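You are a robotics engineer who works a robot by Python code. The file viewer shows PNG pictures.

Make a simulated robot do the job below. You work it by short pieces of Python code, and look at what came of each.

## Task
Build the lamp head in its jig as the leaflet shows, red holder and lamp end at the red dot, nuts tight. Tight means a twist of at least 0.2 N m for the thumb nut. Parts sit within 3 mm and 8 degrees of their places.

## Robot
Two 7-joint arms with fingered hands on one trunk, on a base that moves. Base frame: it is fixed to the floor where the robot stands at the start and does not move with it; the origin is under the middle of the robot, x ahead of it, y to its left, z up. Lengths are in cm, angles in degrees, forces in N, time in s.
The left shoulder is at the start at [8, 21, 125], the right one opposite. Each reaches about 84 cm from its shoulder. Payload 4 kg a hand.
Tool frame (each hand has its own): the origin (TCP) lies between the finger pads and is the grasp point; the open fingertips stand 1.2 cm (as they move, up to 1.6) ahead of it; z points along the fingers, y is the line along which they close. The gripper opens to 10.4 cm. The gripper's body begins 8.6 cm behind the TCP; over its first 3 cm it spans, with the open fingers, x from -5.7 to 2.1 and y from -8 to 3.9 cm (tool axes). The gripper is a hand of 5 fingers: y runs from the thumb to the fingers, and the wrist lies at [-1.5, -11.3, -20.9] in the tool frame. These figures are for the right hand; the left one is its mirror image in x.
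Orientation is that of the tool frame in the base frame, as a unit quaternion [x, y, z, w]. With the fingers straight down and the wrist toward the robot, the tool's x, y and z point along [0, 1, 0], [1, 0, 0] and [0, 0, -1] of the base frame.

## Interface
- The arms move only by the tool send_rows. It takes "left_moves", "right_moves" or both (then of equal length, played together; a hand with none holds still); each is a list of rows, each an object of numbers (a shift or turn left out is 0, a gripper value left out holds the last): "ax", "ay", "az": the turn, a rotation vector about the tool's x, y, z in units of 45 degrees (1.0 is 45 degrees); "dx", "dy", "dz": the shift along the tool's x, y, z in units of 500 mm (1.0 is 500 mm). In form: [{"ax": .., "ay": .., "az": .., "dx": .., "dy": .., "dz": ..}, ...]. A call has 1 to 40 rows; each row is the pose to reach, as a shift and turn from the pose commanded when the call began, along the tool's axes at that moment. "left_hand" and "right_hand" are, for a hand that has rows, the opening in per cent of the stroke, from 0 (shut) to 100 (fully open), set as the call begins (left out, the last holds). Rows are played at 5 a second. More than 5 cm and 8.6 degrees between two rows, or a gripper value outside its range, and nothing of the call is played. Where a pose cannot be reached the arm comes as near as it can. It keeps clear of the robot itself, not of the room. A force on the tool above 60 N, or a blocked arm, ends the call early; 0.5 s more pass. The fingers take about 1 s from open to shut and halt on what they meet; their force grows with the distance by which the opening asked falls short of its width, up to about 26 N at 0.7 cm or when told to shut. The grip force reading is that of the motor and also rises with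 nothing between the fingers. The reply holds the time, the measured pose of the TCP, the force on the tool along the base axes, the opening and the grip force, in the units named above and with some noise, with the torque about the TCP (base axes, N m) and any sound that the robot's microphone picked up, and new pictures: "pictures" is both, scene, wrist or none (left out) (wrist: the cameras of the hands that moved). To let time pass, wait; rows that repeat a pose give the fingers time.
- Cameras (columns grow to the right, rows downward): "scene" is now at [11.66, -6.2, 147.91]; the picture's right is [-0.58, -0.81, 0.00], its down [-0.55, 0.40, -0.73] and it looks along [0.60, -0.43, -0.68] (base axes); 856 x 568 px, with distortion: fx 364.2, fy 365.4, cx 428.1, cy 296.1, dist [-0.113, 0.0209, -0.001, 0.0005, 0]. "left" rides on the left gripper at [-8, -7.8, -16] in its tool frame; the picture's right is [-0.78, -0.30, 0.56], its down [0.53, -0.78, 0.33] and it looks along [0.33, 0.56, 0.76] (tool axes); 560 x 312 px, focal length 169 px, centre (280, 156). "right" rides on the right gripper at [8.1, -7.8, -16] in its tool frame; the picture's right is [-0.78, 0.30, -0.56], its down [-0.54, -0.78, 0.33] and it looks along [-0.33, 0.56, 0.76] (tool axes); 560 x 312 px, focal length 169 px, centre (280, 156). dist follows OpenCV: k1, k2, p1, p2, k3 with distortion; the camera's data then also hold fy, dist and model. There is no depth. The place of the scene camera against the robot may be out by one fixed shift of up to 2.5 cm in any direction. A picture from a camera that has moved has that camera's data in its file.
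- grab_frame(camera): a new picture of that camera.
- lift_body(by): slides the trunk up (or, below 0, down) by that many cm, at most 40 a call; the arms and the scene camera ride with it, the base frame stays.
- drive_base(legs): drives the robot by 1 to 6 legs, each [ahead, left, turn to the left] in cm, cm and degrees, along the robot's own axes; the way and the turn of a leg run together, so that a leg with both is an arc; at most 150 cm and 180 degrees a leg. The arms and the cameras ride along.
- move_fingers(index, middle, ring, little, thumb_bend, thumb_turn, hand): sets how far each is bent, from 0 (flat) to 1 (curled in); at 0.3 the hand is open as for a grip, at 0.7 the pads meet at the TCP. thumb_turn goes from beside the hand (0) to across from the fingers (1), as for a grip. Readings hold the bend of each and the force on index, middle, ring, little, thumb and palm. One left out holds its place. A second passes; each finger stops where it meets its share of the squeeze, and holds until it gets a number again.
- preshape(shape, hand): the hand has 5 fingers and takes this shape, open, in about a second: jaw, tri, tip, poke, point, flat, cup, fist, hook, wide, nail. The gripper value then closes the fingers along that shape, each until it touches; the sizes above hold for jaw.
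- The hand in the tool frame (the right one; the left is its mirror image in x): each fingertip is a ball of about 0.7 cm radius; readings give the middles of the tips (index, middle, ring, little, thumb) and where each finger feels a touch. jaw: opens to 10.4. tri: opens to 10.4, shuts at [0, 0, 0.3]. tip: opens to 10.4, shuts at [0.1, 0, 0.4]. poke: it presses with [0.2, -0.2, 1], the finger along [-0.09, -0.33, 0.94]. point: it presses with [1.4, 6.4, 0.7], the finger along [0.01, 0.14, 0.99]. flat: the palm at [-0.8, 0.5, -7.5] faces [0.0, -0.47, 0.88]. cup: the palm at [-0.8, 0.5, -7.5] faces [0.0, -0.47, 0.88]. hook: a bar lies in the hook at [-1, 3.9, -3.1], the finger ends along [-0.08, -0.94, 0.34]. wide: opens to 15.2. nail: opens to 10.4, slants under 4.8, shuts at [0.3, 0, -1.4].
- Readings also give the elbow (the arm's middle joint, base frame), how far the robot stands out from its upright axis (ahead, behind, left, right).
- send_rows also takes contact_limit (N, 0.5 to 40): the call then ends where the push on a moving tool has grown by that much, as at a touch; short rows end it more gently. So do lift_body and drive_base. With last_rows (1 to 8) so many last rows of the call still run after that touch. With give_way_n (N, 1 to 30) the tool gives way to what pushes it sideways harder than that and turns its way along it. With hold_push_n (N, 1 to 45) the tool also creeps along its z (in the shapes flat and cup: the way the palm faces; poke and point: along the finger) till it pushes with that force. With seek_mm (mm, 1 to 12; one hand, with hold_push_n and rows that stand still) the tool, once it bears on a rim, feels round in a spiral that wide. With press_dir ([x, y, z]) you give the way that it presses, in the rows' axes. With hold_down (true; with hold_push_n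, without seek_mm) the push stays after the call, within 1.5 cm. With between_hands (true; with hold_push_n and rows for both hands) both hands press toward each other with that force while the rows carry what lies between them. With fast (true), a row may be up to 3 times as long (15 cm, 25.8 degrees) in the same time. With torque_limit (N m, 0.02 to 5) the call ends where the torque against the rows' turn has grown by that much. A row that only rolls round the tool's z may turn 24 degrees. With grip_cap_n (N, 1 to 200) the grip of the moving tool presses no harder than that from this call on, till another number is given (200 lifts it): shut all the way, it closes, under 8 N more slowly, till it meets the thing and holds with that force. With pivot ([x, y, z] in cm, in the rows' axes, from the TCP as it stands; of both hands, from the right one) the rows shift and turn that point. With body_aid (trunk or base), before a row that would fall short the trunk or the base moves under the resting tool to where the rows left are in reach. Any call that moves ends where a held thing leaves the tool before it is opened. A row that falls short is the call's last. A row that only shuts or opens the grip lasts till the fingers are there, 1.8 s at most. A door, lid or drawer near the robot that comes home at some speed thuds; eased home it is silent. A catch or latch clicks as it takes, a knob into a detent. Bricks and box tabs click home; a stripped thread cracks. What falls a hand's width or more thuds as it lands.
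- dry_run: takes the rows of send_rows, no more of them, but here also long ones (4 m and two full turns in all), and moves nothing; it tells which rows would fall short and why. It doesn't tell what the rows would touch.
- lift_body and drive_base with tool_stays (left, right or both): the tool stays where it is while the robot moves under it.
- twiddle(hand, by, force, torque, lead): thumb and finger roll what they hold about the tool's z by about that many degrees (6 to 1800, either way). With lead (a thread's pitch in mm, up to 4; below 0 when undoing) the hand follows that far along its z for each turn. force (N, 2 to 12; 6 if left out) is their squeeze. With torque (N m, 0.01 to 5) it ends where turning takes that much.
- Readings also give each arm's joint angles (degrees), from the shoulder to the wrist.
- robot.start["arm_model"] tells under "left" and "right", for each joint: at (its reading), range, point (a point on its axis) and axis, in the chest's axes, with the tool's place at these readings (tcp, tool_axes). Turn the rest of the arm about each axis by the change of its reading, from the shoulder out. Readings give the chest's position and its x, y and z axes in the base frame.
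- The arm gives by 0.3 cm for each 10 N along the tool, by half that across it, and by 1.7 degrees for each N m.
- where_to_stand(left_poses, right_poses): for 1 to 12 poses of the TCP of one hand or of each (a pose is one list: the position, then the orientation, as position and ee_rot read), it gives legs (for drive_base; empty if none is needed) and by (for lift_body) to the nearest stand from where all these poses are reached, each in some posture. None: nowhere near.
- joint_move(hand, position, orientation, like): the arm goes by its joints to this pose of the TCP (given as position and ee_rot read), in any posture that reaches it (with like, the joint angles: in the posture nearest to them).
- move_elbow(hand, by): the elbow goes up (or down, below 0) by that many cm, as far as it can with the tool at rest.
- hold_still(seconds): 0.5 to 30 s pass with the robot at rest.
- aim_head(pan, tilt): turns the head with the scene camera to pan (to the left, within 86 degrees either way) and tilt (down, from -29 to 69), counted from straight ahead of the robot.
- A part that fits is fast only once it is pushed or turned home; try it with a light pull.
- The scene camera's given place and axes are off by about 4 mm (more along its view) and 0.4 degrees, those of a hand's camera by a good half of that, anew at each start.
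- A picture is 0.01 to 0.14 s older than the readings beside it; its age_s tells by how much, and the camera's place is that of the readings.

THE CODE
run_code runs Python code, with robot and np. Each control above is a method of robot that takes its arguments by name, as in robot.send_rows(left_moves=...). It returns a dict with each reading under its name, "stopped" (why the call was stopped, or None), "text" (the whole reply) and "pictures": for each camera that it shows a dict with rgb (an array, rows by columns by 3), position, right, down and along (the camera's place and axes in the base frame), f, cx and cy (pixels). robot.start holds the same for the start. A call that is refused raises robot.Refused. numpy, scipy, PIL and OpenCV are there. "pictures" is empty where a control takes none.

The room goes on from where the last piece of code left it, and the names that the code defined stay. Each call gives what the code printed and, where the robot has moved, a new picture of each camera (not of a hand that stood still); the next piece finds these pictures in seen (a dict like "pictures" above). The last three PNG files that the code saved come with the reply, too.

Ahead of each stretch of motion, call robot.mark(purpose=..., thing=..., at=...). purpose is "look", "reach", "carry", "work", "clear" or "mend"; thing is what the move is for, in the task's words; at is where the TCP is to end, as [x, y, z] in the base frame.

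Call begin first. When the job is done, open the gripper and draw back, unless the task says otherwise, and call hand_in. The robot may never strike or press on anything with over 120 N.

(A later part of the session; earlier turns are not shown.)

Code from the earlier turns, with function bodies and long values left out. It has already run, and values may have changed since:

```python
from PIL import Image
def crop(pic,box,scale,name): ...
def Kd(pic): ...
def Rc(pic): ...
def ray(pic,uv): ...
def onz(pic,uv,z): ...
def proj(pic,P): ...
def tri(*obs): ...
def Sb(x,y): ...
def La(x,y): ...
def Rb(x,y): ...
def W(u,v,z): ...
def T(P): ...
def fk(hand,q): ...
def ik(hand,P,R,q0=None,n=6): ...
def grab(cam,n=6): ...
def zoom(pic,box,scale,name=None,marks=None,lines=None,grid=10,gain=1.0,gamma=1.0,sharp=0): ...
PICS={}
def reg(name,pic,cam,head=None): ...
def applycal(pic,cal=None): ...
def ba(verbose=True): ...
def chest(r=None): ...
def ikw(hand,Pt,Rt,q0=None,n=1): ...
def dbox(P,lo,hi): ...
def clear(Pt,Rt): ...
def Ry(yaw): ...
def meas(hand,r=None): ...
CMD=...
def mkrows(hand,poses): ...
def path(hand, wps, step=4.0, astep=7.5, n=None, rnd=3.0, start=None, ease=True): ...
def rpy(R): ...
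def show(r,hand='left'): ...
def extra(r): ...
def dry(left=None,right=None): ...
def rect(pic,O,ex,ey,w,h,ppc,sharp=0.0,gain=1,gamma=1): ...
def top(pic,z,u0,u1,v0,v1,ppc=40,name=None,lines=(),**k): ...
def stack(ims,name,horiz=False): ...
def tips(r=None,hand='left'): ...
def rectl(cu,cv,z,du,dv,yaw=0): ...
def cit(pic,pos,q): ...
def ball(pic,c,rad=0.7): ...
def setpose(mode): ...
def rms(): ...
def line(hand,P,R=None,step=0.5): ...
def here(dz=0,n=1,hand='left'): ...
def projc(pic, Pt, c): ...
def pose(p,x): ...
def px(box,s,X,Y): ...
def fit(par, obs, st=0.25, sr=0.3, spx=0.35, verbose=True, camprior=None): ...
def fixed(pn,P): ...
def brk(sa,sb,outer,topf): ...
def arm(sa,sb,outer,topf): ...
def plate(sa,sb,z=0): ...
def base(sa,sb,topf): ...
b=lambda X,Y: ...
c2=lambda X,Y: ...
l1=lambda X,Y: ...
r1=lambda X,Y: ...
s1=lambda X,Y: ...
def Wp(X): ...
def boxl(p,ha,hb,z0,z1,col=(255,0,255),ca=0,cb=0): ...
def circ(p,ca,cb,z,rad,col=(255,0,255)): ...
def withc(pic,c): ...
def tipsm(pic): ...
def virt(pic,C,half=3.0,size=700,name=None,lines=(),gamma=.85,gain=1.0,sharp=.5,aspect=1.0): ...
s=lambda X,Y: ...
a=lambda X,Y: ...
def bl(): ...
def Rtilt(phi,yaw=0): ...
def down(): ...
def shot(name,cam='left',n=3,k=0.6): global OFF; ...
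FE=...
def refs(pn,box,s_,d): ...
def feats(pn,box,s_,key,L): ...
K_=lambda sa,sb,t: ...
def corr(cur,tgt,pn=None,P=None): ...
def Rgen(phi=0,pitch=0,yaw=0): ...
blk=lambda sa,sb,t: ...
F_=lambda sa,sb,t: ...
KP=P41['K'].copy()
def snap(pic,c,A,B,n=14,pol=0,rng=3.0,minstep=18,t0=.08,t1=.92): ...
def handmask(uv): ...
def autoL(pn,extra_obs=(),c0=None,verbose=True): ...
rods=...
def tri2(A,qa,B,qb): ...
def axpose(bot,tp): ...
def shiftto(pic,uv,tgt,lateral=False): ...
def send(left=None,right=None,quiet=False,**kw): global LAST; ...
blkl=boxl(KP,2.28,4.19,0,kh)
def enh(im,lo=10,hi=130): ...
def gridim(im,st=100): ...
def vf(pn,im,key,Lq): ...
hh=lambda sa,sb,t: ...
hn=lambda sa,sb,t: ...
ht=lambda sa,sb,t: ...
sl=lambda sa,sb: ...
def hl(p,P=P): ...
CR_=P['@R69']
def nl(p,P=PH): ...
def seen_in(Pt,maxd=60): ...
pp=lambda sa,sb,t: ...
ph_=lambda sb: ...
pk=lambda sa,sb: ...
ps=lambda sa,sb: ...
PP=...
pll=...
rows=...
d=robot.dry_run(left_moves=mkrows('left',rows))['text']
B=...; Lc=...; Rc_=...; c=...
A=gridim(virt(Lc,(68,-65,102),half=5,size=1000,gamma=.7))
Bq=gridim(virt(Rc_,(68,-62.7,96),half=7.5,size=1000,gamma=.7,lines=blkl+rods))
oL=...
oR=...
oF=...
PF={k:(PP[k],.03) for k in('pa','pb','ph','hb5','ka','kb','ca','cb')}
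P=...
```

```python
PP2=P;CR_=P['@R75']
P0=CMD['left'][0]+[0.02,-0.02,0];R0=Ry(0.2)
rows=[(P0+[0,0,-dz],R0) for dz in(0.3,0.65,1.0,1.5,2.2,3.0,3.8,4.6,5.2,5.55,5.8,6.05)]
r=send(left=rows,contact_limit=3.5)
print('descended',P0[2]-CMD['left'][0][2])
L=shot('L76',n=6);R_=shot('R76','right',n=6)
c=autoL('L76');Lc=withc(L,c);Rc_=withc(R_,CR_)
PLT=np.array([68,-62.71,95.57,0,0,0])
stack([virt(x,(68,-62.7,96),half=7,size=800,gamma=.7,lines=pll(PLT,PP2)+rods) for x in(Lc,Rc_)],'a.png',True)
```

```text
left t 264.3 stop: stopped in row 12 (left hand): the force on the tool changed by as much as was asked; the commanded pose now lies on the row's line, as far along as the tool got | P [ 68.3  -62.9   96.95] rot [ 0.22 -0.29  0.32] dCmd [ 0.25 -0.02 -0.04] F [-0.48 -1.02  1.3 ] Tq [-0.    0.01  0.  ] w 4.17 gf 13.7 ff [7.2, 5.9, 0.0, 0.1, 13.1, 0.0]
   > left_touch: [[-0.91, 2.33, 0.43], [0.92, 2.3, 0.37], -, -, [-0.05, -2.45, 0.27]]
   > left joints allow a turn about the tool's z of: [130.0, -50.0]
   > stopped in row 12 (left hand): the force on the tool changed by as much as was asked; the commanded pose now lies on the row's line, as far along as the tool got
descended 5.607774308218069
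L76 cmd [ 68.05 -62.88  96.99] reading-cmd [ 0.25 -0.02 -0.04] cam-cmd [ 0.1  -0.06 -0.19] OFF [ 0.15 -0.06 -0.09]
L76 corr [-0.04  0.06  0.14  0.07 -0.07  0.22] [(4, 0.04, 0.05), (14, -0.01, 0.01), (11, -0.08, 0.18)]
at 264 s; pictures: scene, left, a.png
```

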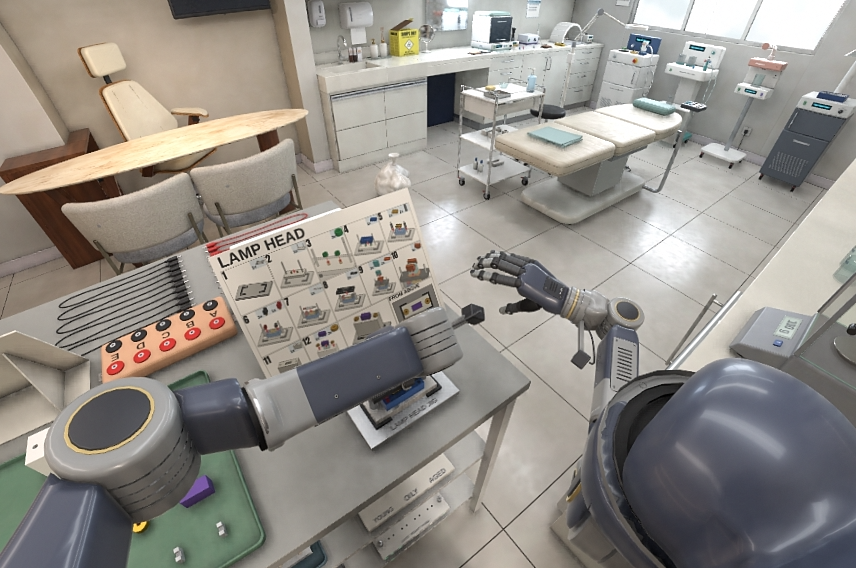

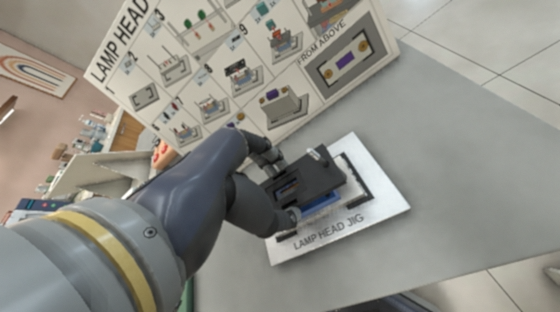

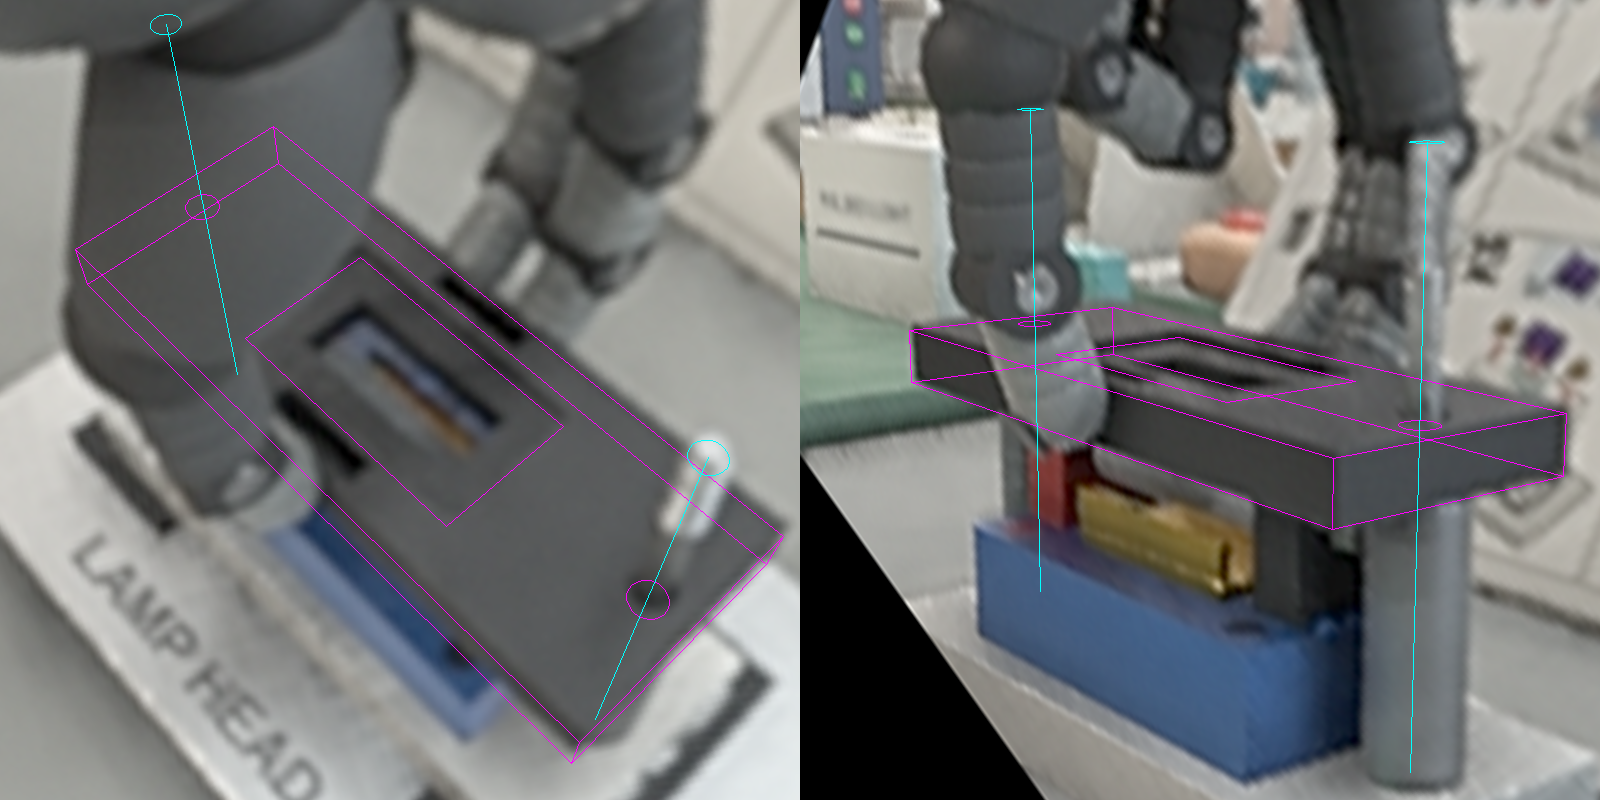

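```python
print([x for x in seen_in((80.3,-9.8,89),40)])
print([x for x in seen_in((90,-25,90),40)])
S76=shot('S76','scene',n=6)
ks=('L12','L34','L54','L72','S65','L55')
ims={k:gridim(virt(PICS[k],(80.3,-9.8,88.8),half=2.6,size=400,aspect=1.35,gamma=.9)) for k in ks}
o=Image.new('RGB',(1620,800))
for i,im in enumerate(ims.values()): o.paste(im,((i%3)*540,(i//3)*400))
o.save('a.png')
ks=('L38','L67','L72','L74','S76','R75')
imsG={k:gridim(virt(PICS[k],(90,-24,90),half=3.8,size=500,gamma=.9)) for k in ks}
o=Image.new('RGB',(1500,1000))
for i,im in enumerate(imsG.values()): o.paste(im,((i%3)*500,(i//3)*500))
o.save('b.png')
```

```text
[('L2', 34, array([478., 198.]), array([ 80.,  -0., 122.])), ('L3', 34, array([478., 198.]), array([ 80.,  -0., 122.])), ('L11', 28, array([328., 123.]), array([ 64., -10., 112.])), ('L12', 24, array([317., 108.]), array([ 64., -10., 107.])), ('L13', 22, array([307.,  96.]), array([ 64., -10., 104.])), ('L14', 22, array([305.,  95.]), array([ 64., -10., 104.])), ('L15', 22, array([306.,  94.]), array([ 64., -10., 104.])), ('L16', 24, array([315., 107.]), array([ 64., -10., 107.])), ('L19', 20, array([328.,  39.]), array([ 64., -11., 101.])), ('L20', 19, array([314.,  28.]), array([ 64., -11.,  99.])), ('L21', 19, array([315.,  28.]), array([ 64., -11.,  99.])), ('L22', 20, array([333.,  38.]), array([ 64., -11., 101.])), ('L23', 19, array([304.,  52.]), array([ 64., -13.,  99.])), ('L24', 19, array([302.,  50.]), array([ 64., -13.,  99.])), ('L25', 19, array([302.,  50.]), array([ 64., -13.,  99.])), ('L29', 24, array([477.,  89.]), array([ 73.,   2., 108.])), ('L30', 22, array([485.,  71.]), array([ 72.,   2., 106.])), ('L34', 20, array([363., 152.]), array([ 72.,  -9., 108.])), ('L35', 18, array([361., 145.]), array([ 72.,  -9., 106.])), ('L36',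 34, array([273., 192.]), array([ 67., -26., 115.])), ('L37', 29, array([234., 189.]), array([ 66., -27., 107.])), ('L38', 28, array([226., 187.]), array([ 66., -27., 105.])), ('L39', 29, array([240., 191.]), array([ 67., -27., 108.])), ('L44', 29, array([405.,  66.]), array([ 64.,   2., 111.])), ('L45', 28, array([406.,  51.]), array([ 64.,   1., 108.])), ('L49', 31, array([447.,  38.]), array([ 64.,   6., 111.])), ('L54', 33, array([369.,  31.]), array([ 56.,   1., 109.])), ('L55', 32, array([365.,  17.]), array([ 56.,   1., 107.])), ('L56', 33, array([367.,  29.]), array([ 56.,   1., 108.])), ('L66', 38, array([218., 152.]), array([ 56., -32., 108.])), ('L67', 37, array([208., 149.]), array([ 56., -32., 106.])), ('L68', 37, array([216., 152.]), array([ 56., -32., 108.])), ('L72', 30, array([226., 243.]), array([ 72., -31., 108.])), ('L73', 28, array([211., 243.]), array([ 72., -31., 105.])), ('L74', 29, array([224., 242.]), array([ 72., -31., 108.]))]
[('L11', 37, array([383.,  20.]), array([ 64., -10., 112.])), ('L36', 34, array([316., 109.]), array([ 67., -26., 115.])), ('L37', 29, array([285.,  88.]), array([ 66., -27., 107.])), ('L38', 28, array([281.,  83.]), array([ 66., -27., 105.])), ('L39', 30, array([290.,  94.]), array([ 67., -27., 108.])), ('L66', 39, array([257.,  75.]), array([ 56., -32., 108.])), ('L67', 38, array([250.,  67.]), array([ 56., -32., 106.])), ('L68', 39, array([256.,  73.]), array([ 56., -32., 108.])), ('L72', 26, array([275., 134.]), array([ 72., -31., 108.])), ('L73', 24, array([265., 125.]), array([ 72., -31., 105.])), ('L74', 26, array([274., 131.]), array([ 72., -31., 108.]))]
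at 264 s; pictures: a.png, b.png
```

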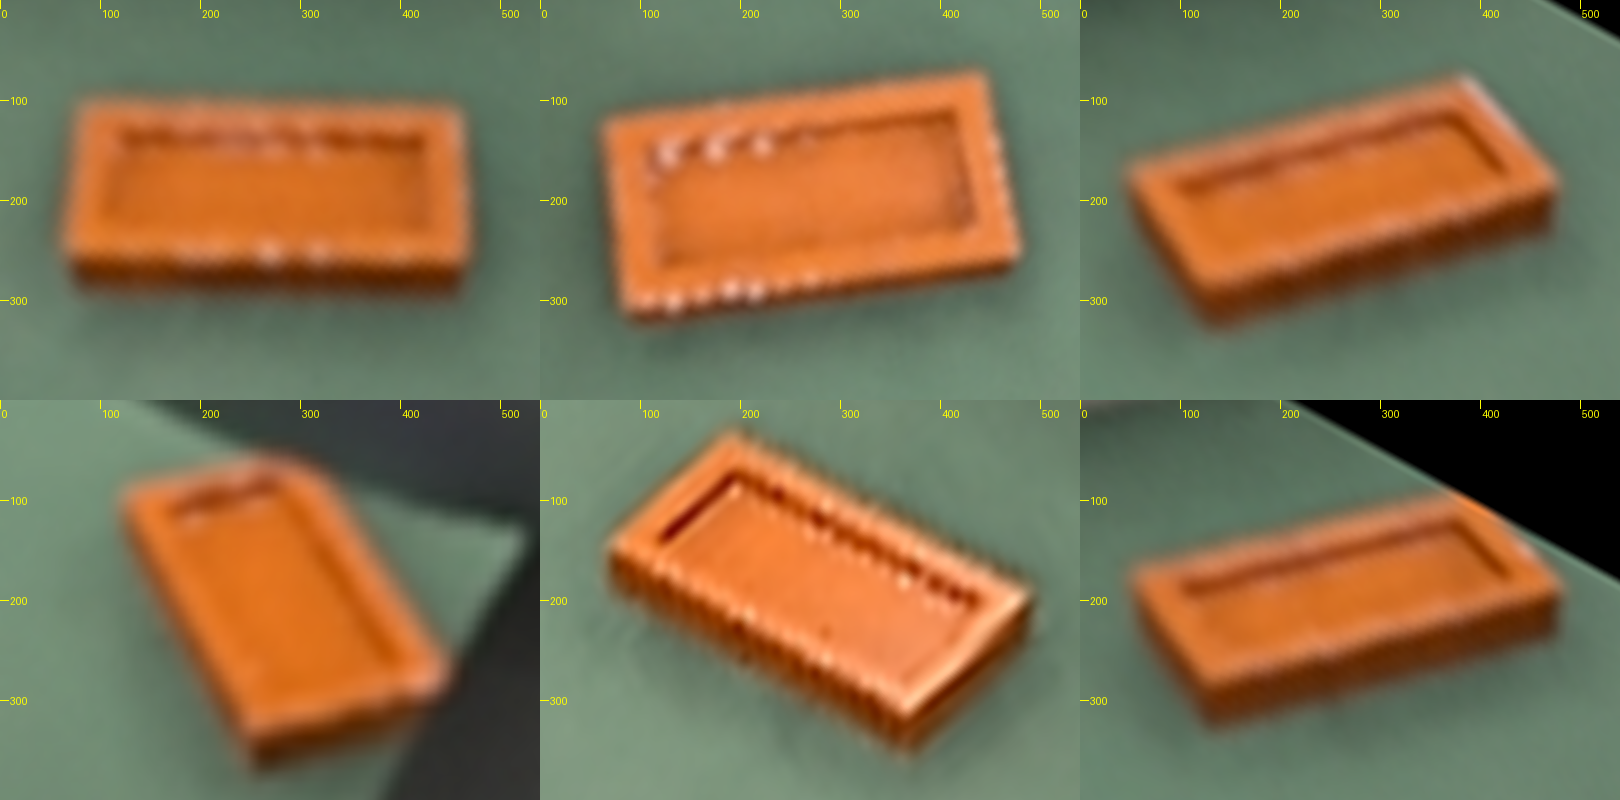

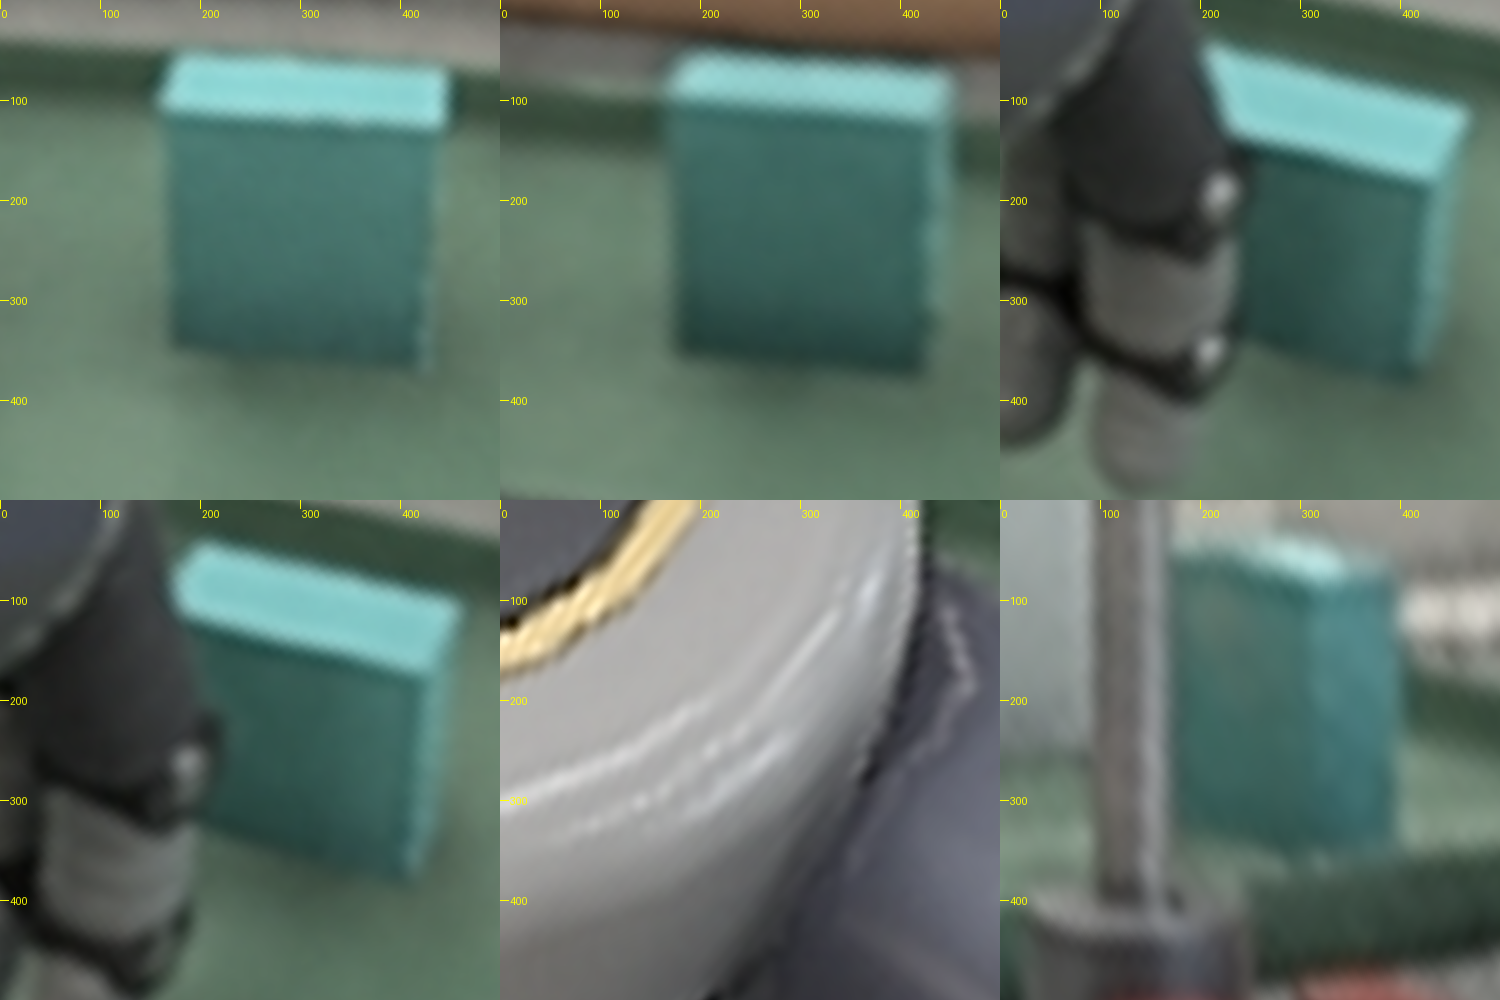

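```python
bx=lambda n:(lambda sa,sb,t:(lambda P:[sa*P[n][0],sb*P[n][1],t*P[n][2]]))
ff=bx('fd');fr=lambda sa,sb:(lambda P:[sa*P['fr'][0],sb*P['fr'][1],P['fd'][2]])
ob=vf('L12',ims['L12'],'F',[(ff(1,1,1),(78,97)),(ff(1,-1,1),(463,103)),(ff(-1,1,1),(60,257)),(ff(-1,-1,1),(474,260)),(ff(-1,1,0),(68,296)),(ff(-1,-1,0),(466,298)),(fr(1,1),(116,128)),(fr(1,-1),(428,132))])
ob+=vf('L34',ims['L34'],'F',[(ff(1,1,1),(58,119)),(ff(1,-1,1),(445,68)),(ff(-1,1,1),(82,313)),(ff(-1,-1,1),(483,262)),(fr(1,-1),(415,108)),(fr(-1,-1),(438,228)),(fr(-1,1),(118,268))])
ob+=vf('L54',ims['L54'],'F',[(ff(1,1,1),(44,165)),(ff(1,-1,1),(388,70)),(ff(-1,1,1),(128,287)),(ff(-1,-1,1),(482,183)),(ff(-1,1,0),(135,335)),(ff(-1,-1,0),(472,234))])
ob+=vf('S65',ims['S65'],'F',[(ff(1,1,1),(190,26)),(ff(1,-1,1),(496,192)),(ff(-1,1,1),(64,148)),(ff(-1,-1,1),(366,318)),(ff(-1,-1,0),(366,360)),(ff(-1,1,0),(68,188)),(fr(1,1),(195,65)),(fr(1,-1),(445,198)),(fr(-1,1),(112,143))])
ob+=vf('L72',ims['L72'],'F',[(ff(-1,1,1),(117,88)),(ff(-1,-1,1),(248,330)),(ff(-1,-1,0),(255,378)),(ff(1,-1,1),(455,285))])
PFi=fit({'F':([80.3,-9.8,88.49,0,0,0],[.5,.5,.1,.1,.1,3]),'fd':([1.3,2.5,.7],.2),'fr':([.85,2.05],.2)},ob,st=.12,sr=.15,camprior={'S65':(np.zeros(6),np.array([.5]*3+[.3]*3))})
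gg=bx('gd')
ob=vf('L38',imsG['L38'],'G',[(gg(1,1,1),(175,52)),(gg(1,-1,1),(452,67)),(gg(-1,1,1),(157,112)),(gg(-1,-1,1),(445,131)),(gg(-1,1,0),(170,350)),(gg(-1,-1,0),(428,370))])
ob+=vf('L67',imsG['L67'],'G',[(gg(1,1,1),(182,53)),(gg(1,-1,1),(455,70)),(gg(-1,1,1),(162,108)),(gg(-1,-1,1),(440,126)),(gg(-1,1,0),(174,356)),(gg(-1,-1,0),(425,376))])
ob+=vf('L74',imsG['L74'],'G',[(gg(1,1,1),(202,40)),(gg(1,-1,1),(464,102)),(gg(-1,1,1),(167,108)),(gg(-1,-1,1),(434,178)),(gg(-1,-1,0),(410,383))])
ob+=vf('R75',imsG['R75'],'G',[(gg(-1,-1,1),(308,85)),(gg(1,-1,1),(398,72))])
PG=fit({'G':([90,-25,88.49,0,0,0],[1,1,.1,.1,.1,3]),'gd':([.8,2,4.5],.5)},ob,st=.12,sr=.15,camprior={'R75':(CR_,np.array([.1]*3+[.1]*3))})
```

```text
F [80.3  -9.82 88.48  0.01 -0.02  0.09] +- [0.09 0.07 0.08 0.1  0.1  0.23]
fd [1.36 2.5  0.81] +- [0.01 0.01 0.03]
fr [0.84 2.03] +- [0.02 0.02]
@L12 [ 0.1  -0.02 -0.08  0.02 -0.01 -0.04] +- [0.09 0.08 0.09 0.14 0.14 0.14]
@L34 [ 0.05 -0.04 -0.05 -0.03 -0.01  0.02] +- [0.08 0.08 0.09 0.14 0.14 0.14]
@L54 [-0.08 -0.03  0.11 -0.07  0.01 -0.05] +- [0.1  0.09 0.1  0.14 0.13 0.14]
@L72 [-0.05  0.1   0.04  0.04  0.    0.05] +- [0.09 0.11 0.1  0.14 0.14 0.14]
@S65 [-0.14 -0.19  0.19  0.05  0.06  0.07] +- [0.36 0.34 0.39 0.23 0.24 0.24]
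res [('L12', 0.3), ('L12', 0.2), ('L12', 0.3), ('L12', 0.2), ('L12', 0.1), ('L12', 0.3), ('L12', 0.1), ('L12', 0.2), ('L34', 0.4), ('L34', 0.2), ('L34', 0.1), ('L34', 0.1), ('L34', 0.0), ('L34', 0.0), ('L34', 0.2), ('L54', 0.1), ('L54', 0.4), ('L54', 0.2), ('L54', 0.2), ('L54', 0.6), ('L54', 0.8), ('S65', 0.1), ('S65', 0.1), ('S65', 0.2), ('S65', 0.3), ('S65', 0.2), ('S65', 0.3), ('S65', 0.1), ('S65', 0.2), ('S65', 0.3), ('L72', 0.3), ('L72', 0.1), ('L72', 0.4), ('L72', 0.5)]
G [ 90.29 -24.81  88.49   0.01  -0.02   0.98] +- [0.14 0.09 0.08 0.1  0.1  0.6 ]
gd [0.89 2.01 4.17] +- [0.03 0.02 0.04]
@L38 [ 0.07 -0.01 -0.03 -0.01  0.    0.01] +- [0.11 0.09 0.09 0.14 0.13 0.14]
@L67 [ 0.03  0.03  0.05  0.06 -0.01 -0.  ] +- [0.11 0.09 0.09 0.14 0.12 0.13]
@L74 [-0.12 -0.01  0.   -0.06  0.05  0.03] +- [0.11 0.09 0.1  0.14 0.14 0.14]
@R75 [ 0.07  0.07 -0.26 -0.26 -0.36 -0.13] +- [0.09 0.1  0.09 0.08 0.09 0.08]
res [('L38', 0.3), ('L38', 0.4), ('L38', 0.2), ('L38', 0.2), ('L38', 0.2), ('L38', 0.2), ('L67', 0.6), ('L67', 0.5), ('L67', 0.5), ('L67', 0.4), ('L67', 0.4), ('L67', 0.2), ('L74', 0.2), ('L74', 0.3), ('L74', 0.7), ('L74', 0.2), ('L74', 0.3), ('R75', 0.2), ('R75', 0.3)]
at 264 s; pictures: none, as the robot has not moved
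```

```python
robot.mark(purpose='clear',thing='black plate',at=[float(x) for x in W(68.05,-62.9,104)])
P0=CMD['left'][0].copy();R0=CMD['left'][1]
r=send(left=[(P0+[0,0,dz],R0) for dz in(0.0,0.0,0.05)],left_hand=58,quiet=True);print(r['stopped'],r['left_grip_width'])
robot.mark(purpose='reach',thing='orange filter',at=[float(x) for x in W(80.4,-9.7,87.8)])
rows=path('left',[((68.05,-62.9,104.3),None),((70,-42,103.5),Ry(0)),((78,-14,98),None),((79,-10,95),None)],step=4.5,rnd=2.5)
d=robot.dry_run(left_moves=mkrows('left',rows))['text'];print(len(rows),d[:30])
if d.startswith('every') and not r['stopped']:
    r=send(left=rows)
    if not r['stopped']:
        LAST=robot.preshape(shape='nail',hand='left');show(LAST)
        r=send(left=[(np.array(p_),Ry(0)) for p_ in((79.1,-9.95,94.6),(79.3,-9.9,93.8),(79.7,-9.85,92.7),(80.1,-9.8,91.4),(80.4,-9.75,90.3),(80.45,-9.72,89.8))],left_hand=37)
        L=shot('L77',n=6);R_=shot('R77','right',n=6);Rc_=withc(R_,CR_)
        def fil(p,P=PFi): return boxl(p,P['fd'][0]-.03,P['fd'][1]-.03,0,P['fd'][2])+boxl(p,P['fr'][0],P['fr'][1],P['fd'][2],P['fd'][2])
        A=gridim(virt(L,(80.3,-9.8,89.5),half=4,size=800,gamma=.8,lines=fil(PFi['F'])+[(ball(L,W(*t)),(0,255,255)) for t in tipsm(L)[[0,4]]]));print(tipsm(L))
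        B=virt(Rc_,(68,-62.7,96),half=7,size=800,gamma=.7,lines=pll(PLT,PP2)+rods);stack([A,B],'a.png',True)
```

```text
None 6.04
16 every row is in reach
left fin
left t 270.5 stop: None | P [79.05 -9.75 94.9 ] rot [ 0.06 -0.32  0.16] dCmd [ 0.05  0.25 -0.1 ] F [-0.32 -0.01  0.3 ] Tq [-0.02 -0.03  0.  ] w 6.06 gf 0.1 ff [0.0, 0.0, 0.0, 0.0, 0.0, 0.0]
   > left joints allow a turn about the tool's z of: [10.0, -160.0]
left t 271.4 stop: None | P [79.04 -9.78 94.82] rot [ 0.15 -0.39  0.16] dCmd [ 0.04  0.22 -0.18] F [ 0.58 -0.43  0.2 ] Tq [-0.02  0.02 -0.01] w 10.35 gf 0.2 ff [0.0, 0.0, 0.0, 0.0, 0.0, 0.1]
left t 273.7 stop: None | P [80.46 -9.58 89.79] rot [ 0.15 -0.39  0.16] dCmd [ 0.01  0.14 -0.01] F [-0.27  0.75 -0.2 ] Tq [-0.    0.01  0.05] w 3.77 gf 0.0 ff [0.0, 0.0, 0.0, 0.0, 0.1, 0.0]
   > left joints allow a turn about the tool's z of: [10.0, -140.0]
L77 cmd [80.45 -9.72 89.8 ] reading-cmd [ 0.01  0.14 -0.01] cam-cmd [ 0.02 -0.03 -0.04] OFF [ 0.07  0.01 -0.05]
[[83.09 -9.97 91.22]
 [80.2  -8.86 94.5 ]
 [79.7  -7.24 95.3 ]
 [79.69 -6.06 95.92]
 [77.75 -9.89 91.23]]
at 274 s; pictures: scene, left, a.png
```

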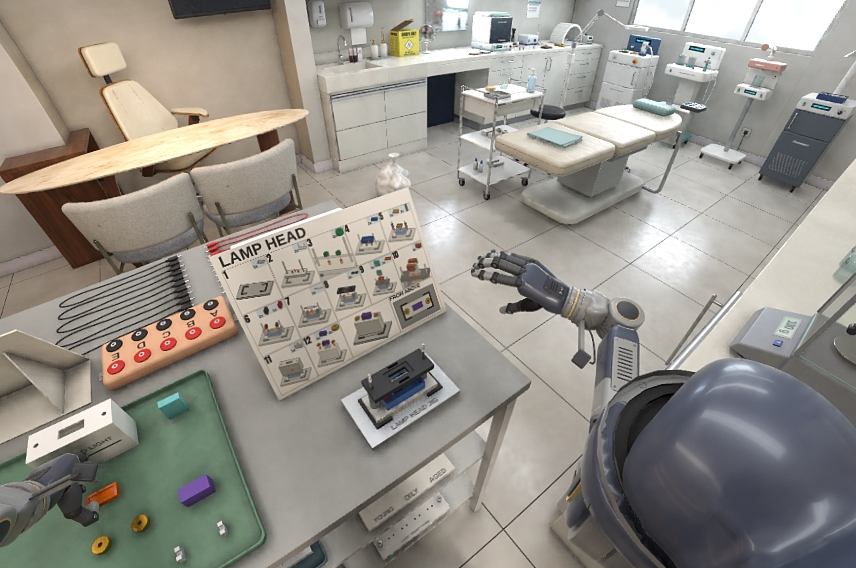

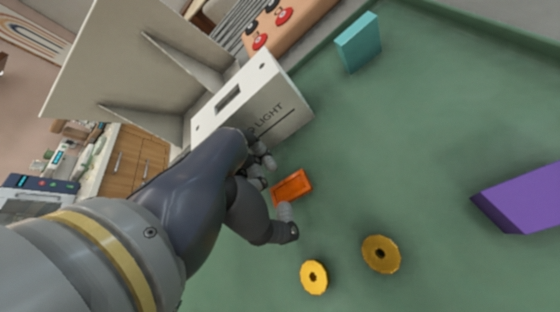

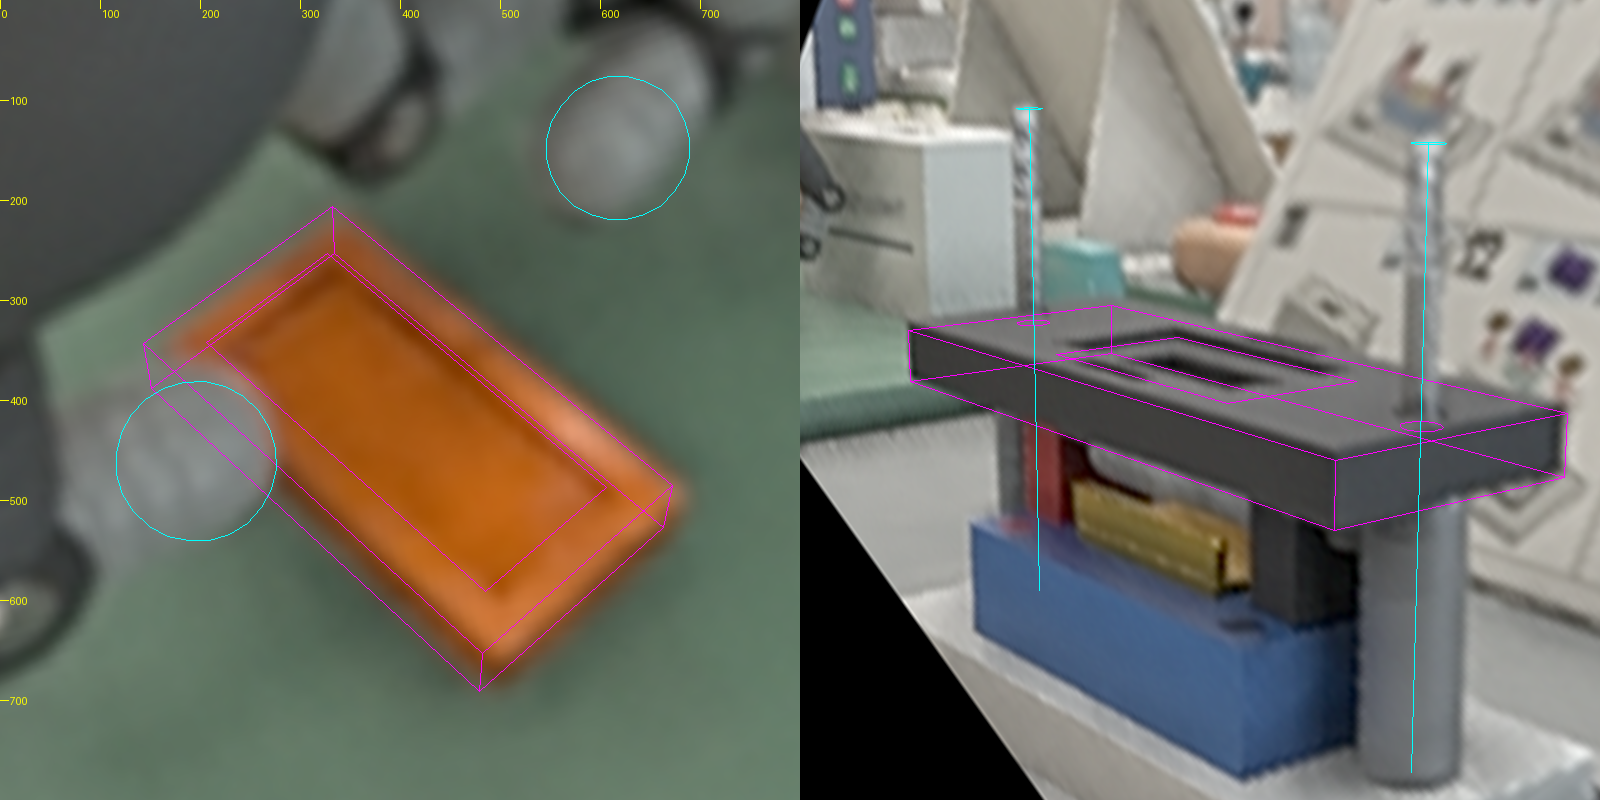

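```python
r=send(left=[(np.array([80.37,-9.87,z_]),Ry(0)) for z_ in(89.1,88.5,88.1,87.85,87.6,87.4)],contact_limit=3)
print(CMD['left'][0],tips())
r=send(left=here(0,4),left_hand=0,grip_cap_n=6,hold_push_n=3)
print(CMD['left'][0],tips())
L=shot('L78',n=4);A=gridim(virt(L,(80.3,-9.8,89.2),half=4,size=800,gamma=.8,lines=fil(PFi['F']+[0,-.17,0,0,0,0])));A.save('a.png')
```

```text
left t 275.7 stop: stopped in row 6 (left hand): the force on the tool changed by as much as was asked; the commanded pose now lies on the row's line, as far along as the tool got | P [80.45 -9.7  87.61] rot [ 0.06 -0.32  0.16] dCmd [ 0.08  0.17 -0.05] F [-0.15 -0.48  0.8 ] Tq [-0.01 -0.05  0.01] w 3.86 gf 0.0 ff [1.8, 0.0, 0.0, 0.1, 0.1, 0.0]
   > left_touch: [[-0.51, 2.16, -0.64], -, -, -, -]
   > left joints allow a turn about the tool's z of: [10.0, -140.0]
   > stopped in row 6 (left hand): the force on the tool changed by as much as was asked; the commanded pose now lies on the row's line, as far along as the tool got
[80.37 -9.87 87.66] [[83.02 -9.95 89.08]
 [80.13 -8.83 92.36]
 [79.67 -7.25 93.12]
 [79.61 -6.04 93.77]
 [77.68 -9.88 89.08]]
left t 277.8 stop: None | P [80.42 -9.67 87.61] rot [ 0.24 -0.45  0.32] dCmd [ 0.05  0.2  -0.05] F [0.15 0.16 3.6 ] Tq [ 0.   -0.01 -0.07] w 2.17 gf 5.8 ff [8.0, 0.0, 0.0, 0.1, 6.9, 0.0]
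   > left_mean force: [0.11, 0.09, 3.31]
   > left_touch: [[-0.22, 1.27, -1.04], -, -, -, [-0.29, -1.45, -1.2]]
   > right_mean force: [0.18, -0.28, 0.23]
   > left joints allow a turn about the tool's z of: [10.0, -140.0]
[80.37 -9.87 87.66] [[82.26 -9.98 89.03]
 [80.12 -8.78 93.34]
 [79.67 -7.16 94.03]
 [79.61 -6.17 94.46]
 [78.47 -9.96 89.09]]
L78 cmd [80.37 -9.87 87.66] reading-cmd [ 0.05  0.2  -0.05] cam-cmd [0.13 0.01 0.09] OFF [ 0.08  0.07 -0.01]
at 278 s; pictures: scene, left, a.png
```

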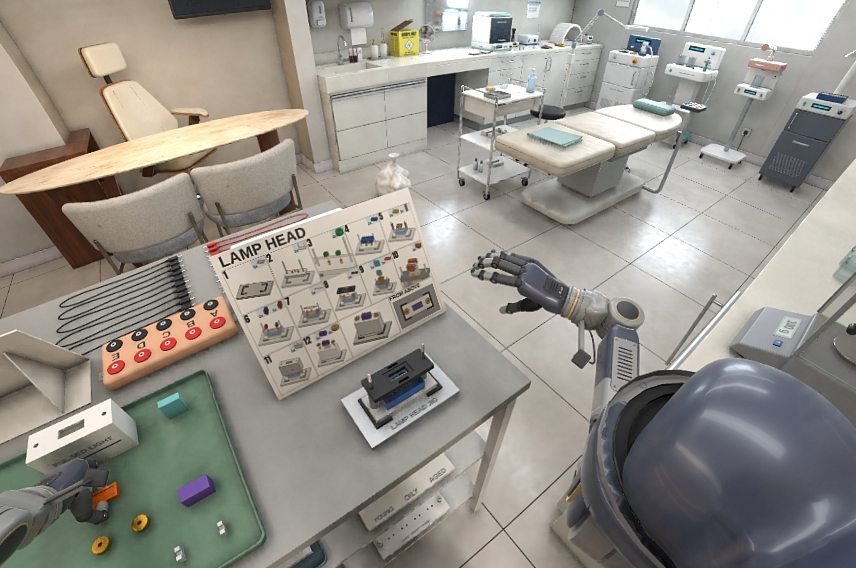

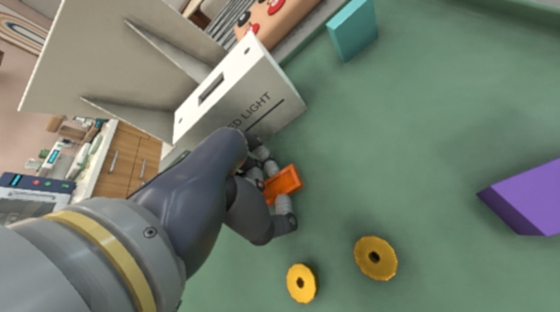

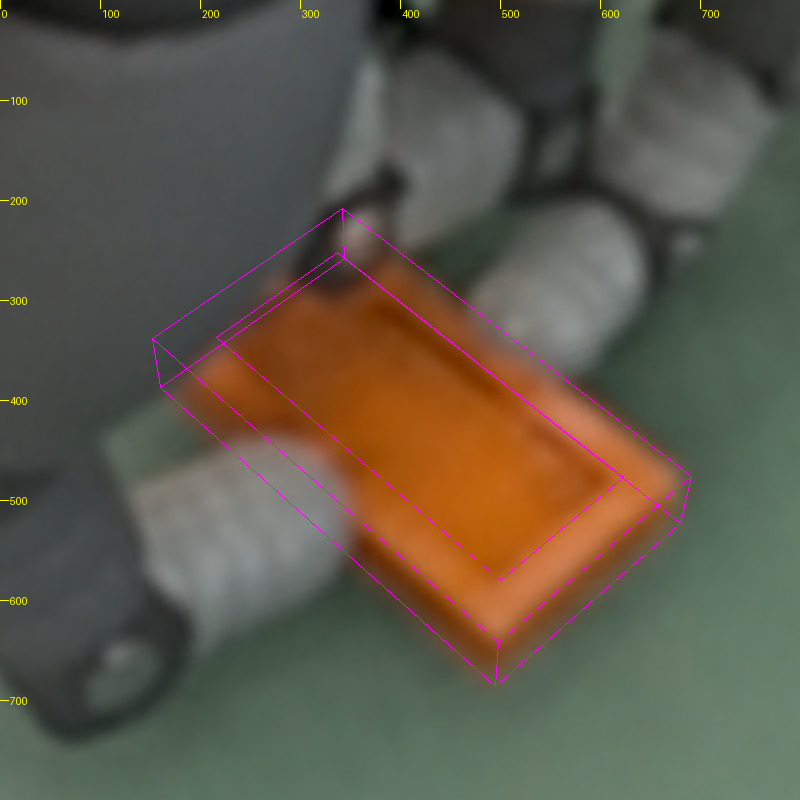

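```python
robot.mark(purpose='carry',thing='orange filter',at=[float(x) for x in W(68.1,-62.6,95.7)])
r=send(left=line('left',CMD['left'][0]+[0,0,2.4],step=0.8))
L=shot('L79',n=4);A=gridim(virt(L,(80.3,-9.8,91.6),half=4,size=800,gamma=.8,lines=fil(PFi['F']+[0,-.17,2.4,0,0,0])));A.save('a.png');print(tips())
```

```text
left t 279.0 stop: None | P [80.45 -9.69 89.96] rot [ 0.31 -0.36  0.16] dCmd [ 0.08  0.18 -0.1 ] F [ 0.1  -0.28  0.  ] Tq [0.   0.   0.02] w 2.11 gf 5.9 ff [5.2, 0.0, 0.1, 0.0, 5.3, 0.0]
   > left_touch: [[-0.2, 1.31, -1.27], -, -, -, [-0.25, -1.29, -1.3]]
   > left joints allow a turn about the tool's z of: [10.0, -140.0]
L79 cmd [80.37 -9.87 90.06] reading-cmd [ 0.08  0.18 -0.1 ] cam-cmd [-0.01  0.11 -0.08] OFF [ 0.05  0.12 -0.06]
[[ 82.3  -10.01  91.38]
 [ 80.26  -8.77  95.86]
 [ 80.    -7.16  96.54]
 [ 79.83  -6.03  97.11]
 [ 78.51  -9.97  91.45]]
at 279 s; pictures: scene, left, a.png
```

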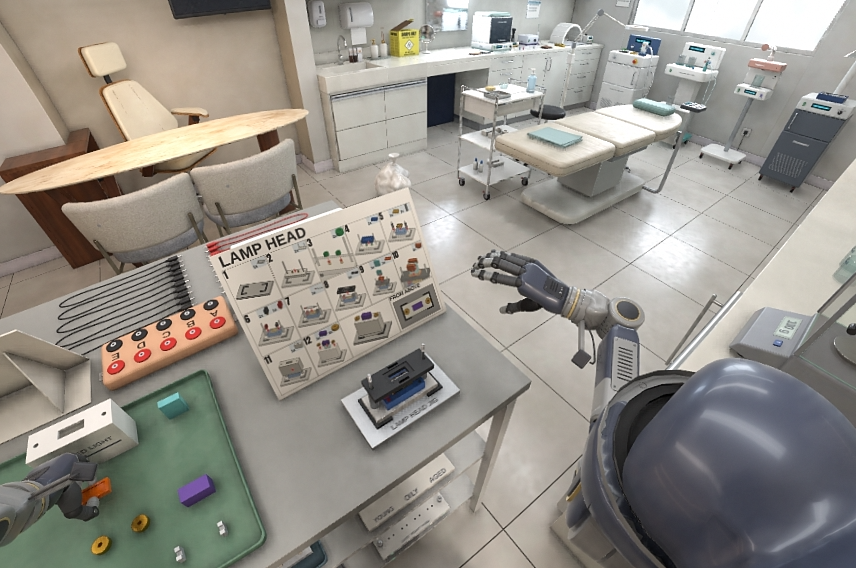

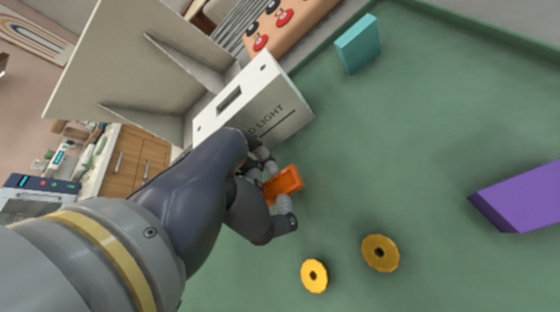

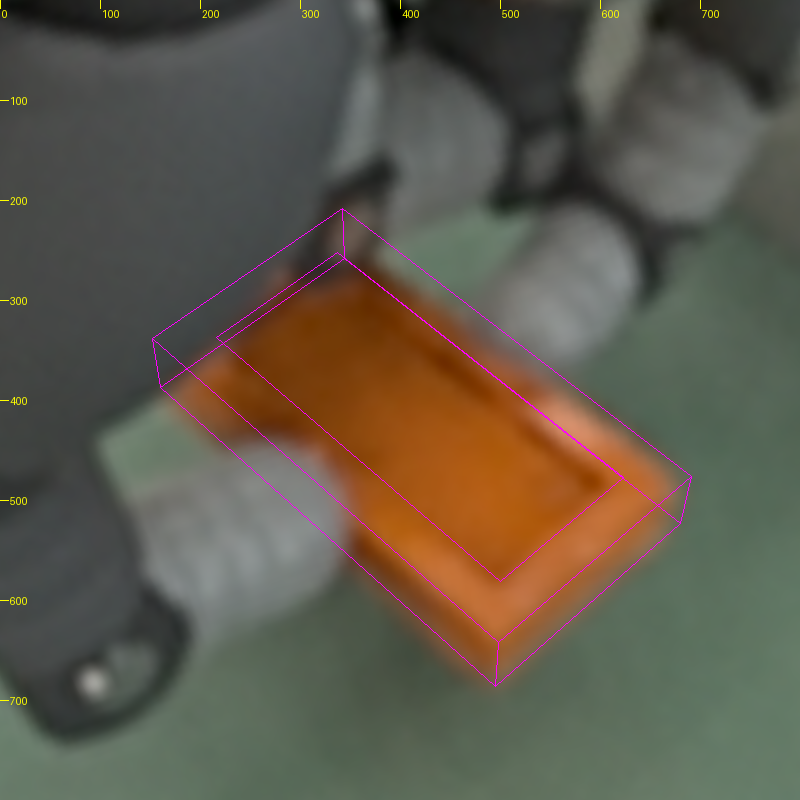

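```python
rows=path('left',[((79,-12,96),None),((70,-42,103),None),((68.15,-62,103),None),((68.15,-62.6,99.5),None),((68.15,-62.6,96.5),None)],step=4.3,rnd=2.2)
d=robot.dry_run(left_moves=mkrows('left',rows))['text'];print(len(rows),d[:30],[p_ for p_,_ in rows[-6:]])
if d.startswith('every'):
    r=send(left=rows)
    L=shot('L80',n=8);R_=shot('R80','right',n=8)
    c=autoL('L80');Lc=withc(L,c);Rc_=withc(R_,CR_)
    A=gridim(virt(Lc,(68,-63.5,97),half=4.5,size=1000,gamma=.7));B=gridim(virt(Rc_,(68,-62.7,97),half=3.2,aspect=1.9,size=800,gamma=.7))
    A.save('a.png');B.save('b.png')
```

```text
17 every row is in reach
left fin [array([ 69.16, -51.04, 103.  ]), array([ 68.78, -55.14, 103.  ]), array([ 68.41, -59.23, 103.  ]), array([ 68.15, -62.32, 101.01]), array([ 68.15, -62.6 ,  97.94]), array([ 68.15, -62.6 ,  96.5 ])]
left t 283.6 stop: None | P [ 68.26 -62.5   96.36] rot [ 0.31 -0.36  0.16] dCmd [ 0.11  0.1  -0.14] F [-0.82 -0.08  0.1 ] Tq [0.01 0.   0.01] w 2.11 gf 6.1 ff [7.0, 0.0, 0.1, 0.0, 7.0, 0.1]
   > left_touch: [[-0.14, 1.21, -1.05], -, -, -, [-0.09, -1.24, -1.2]]
   > left joints allow a turn about the tool's z of: [130.0, -50.0]
L80 cmd [ 68.15 -62.6   96.5 ] reading-cmd [ 0.11  0.1  -0.14] cam-cmd [ 0.18 -0.1  -0.15] OFF [ 0.11  0.05 -0.11]
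L80 corr [-0.05  0.09  0.17  0.1  -0.07  0.11] [(3, 0.06, 0.06), (14, -0.02, 0.03), (12, -0.04, 0.17)]
at 284 s; pictures: scene, left, a.png, b.png
```

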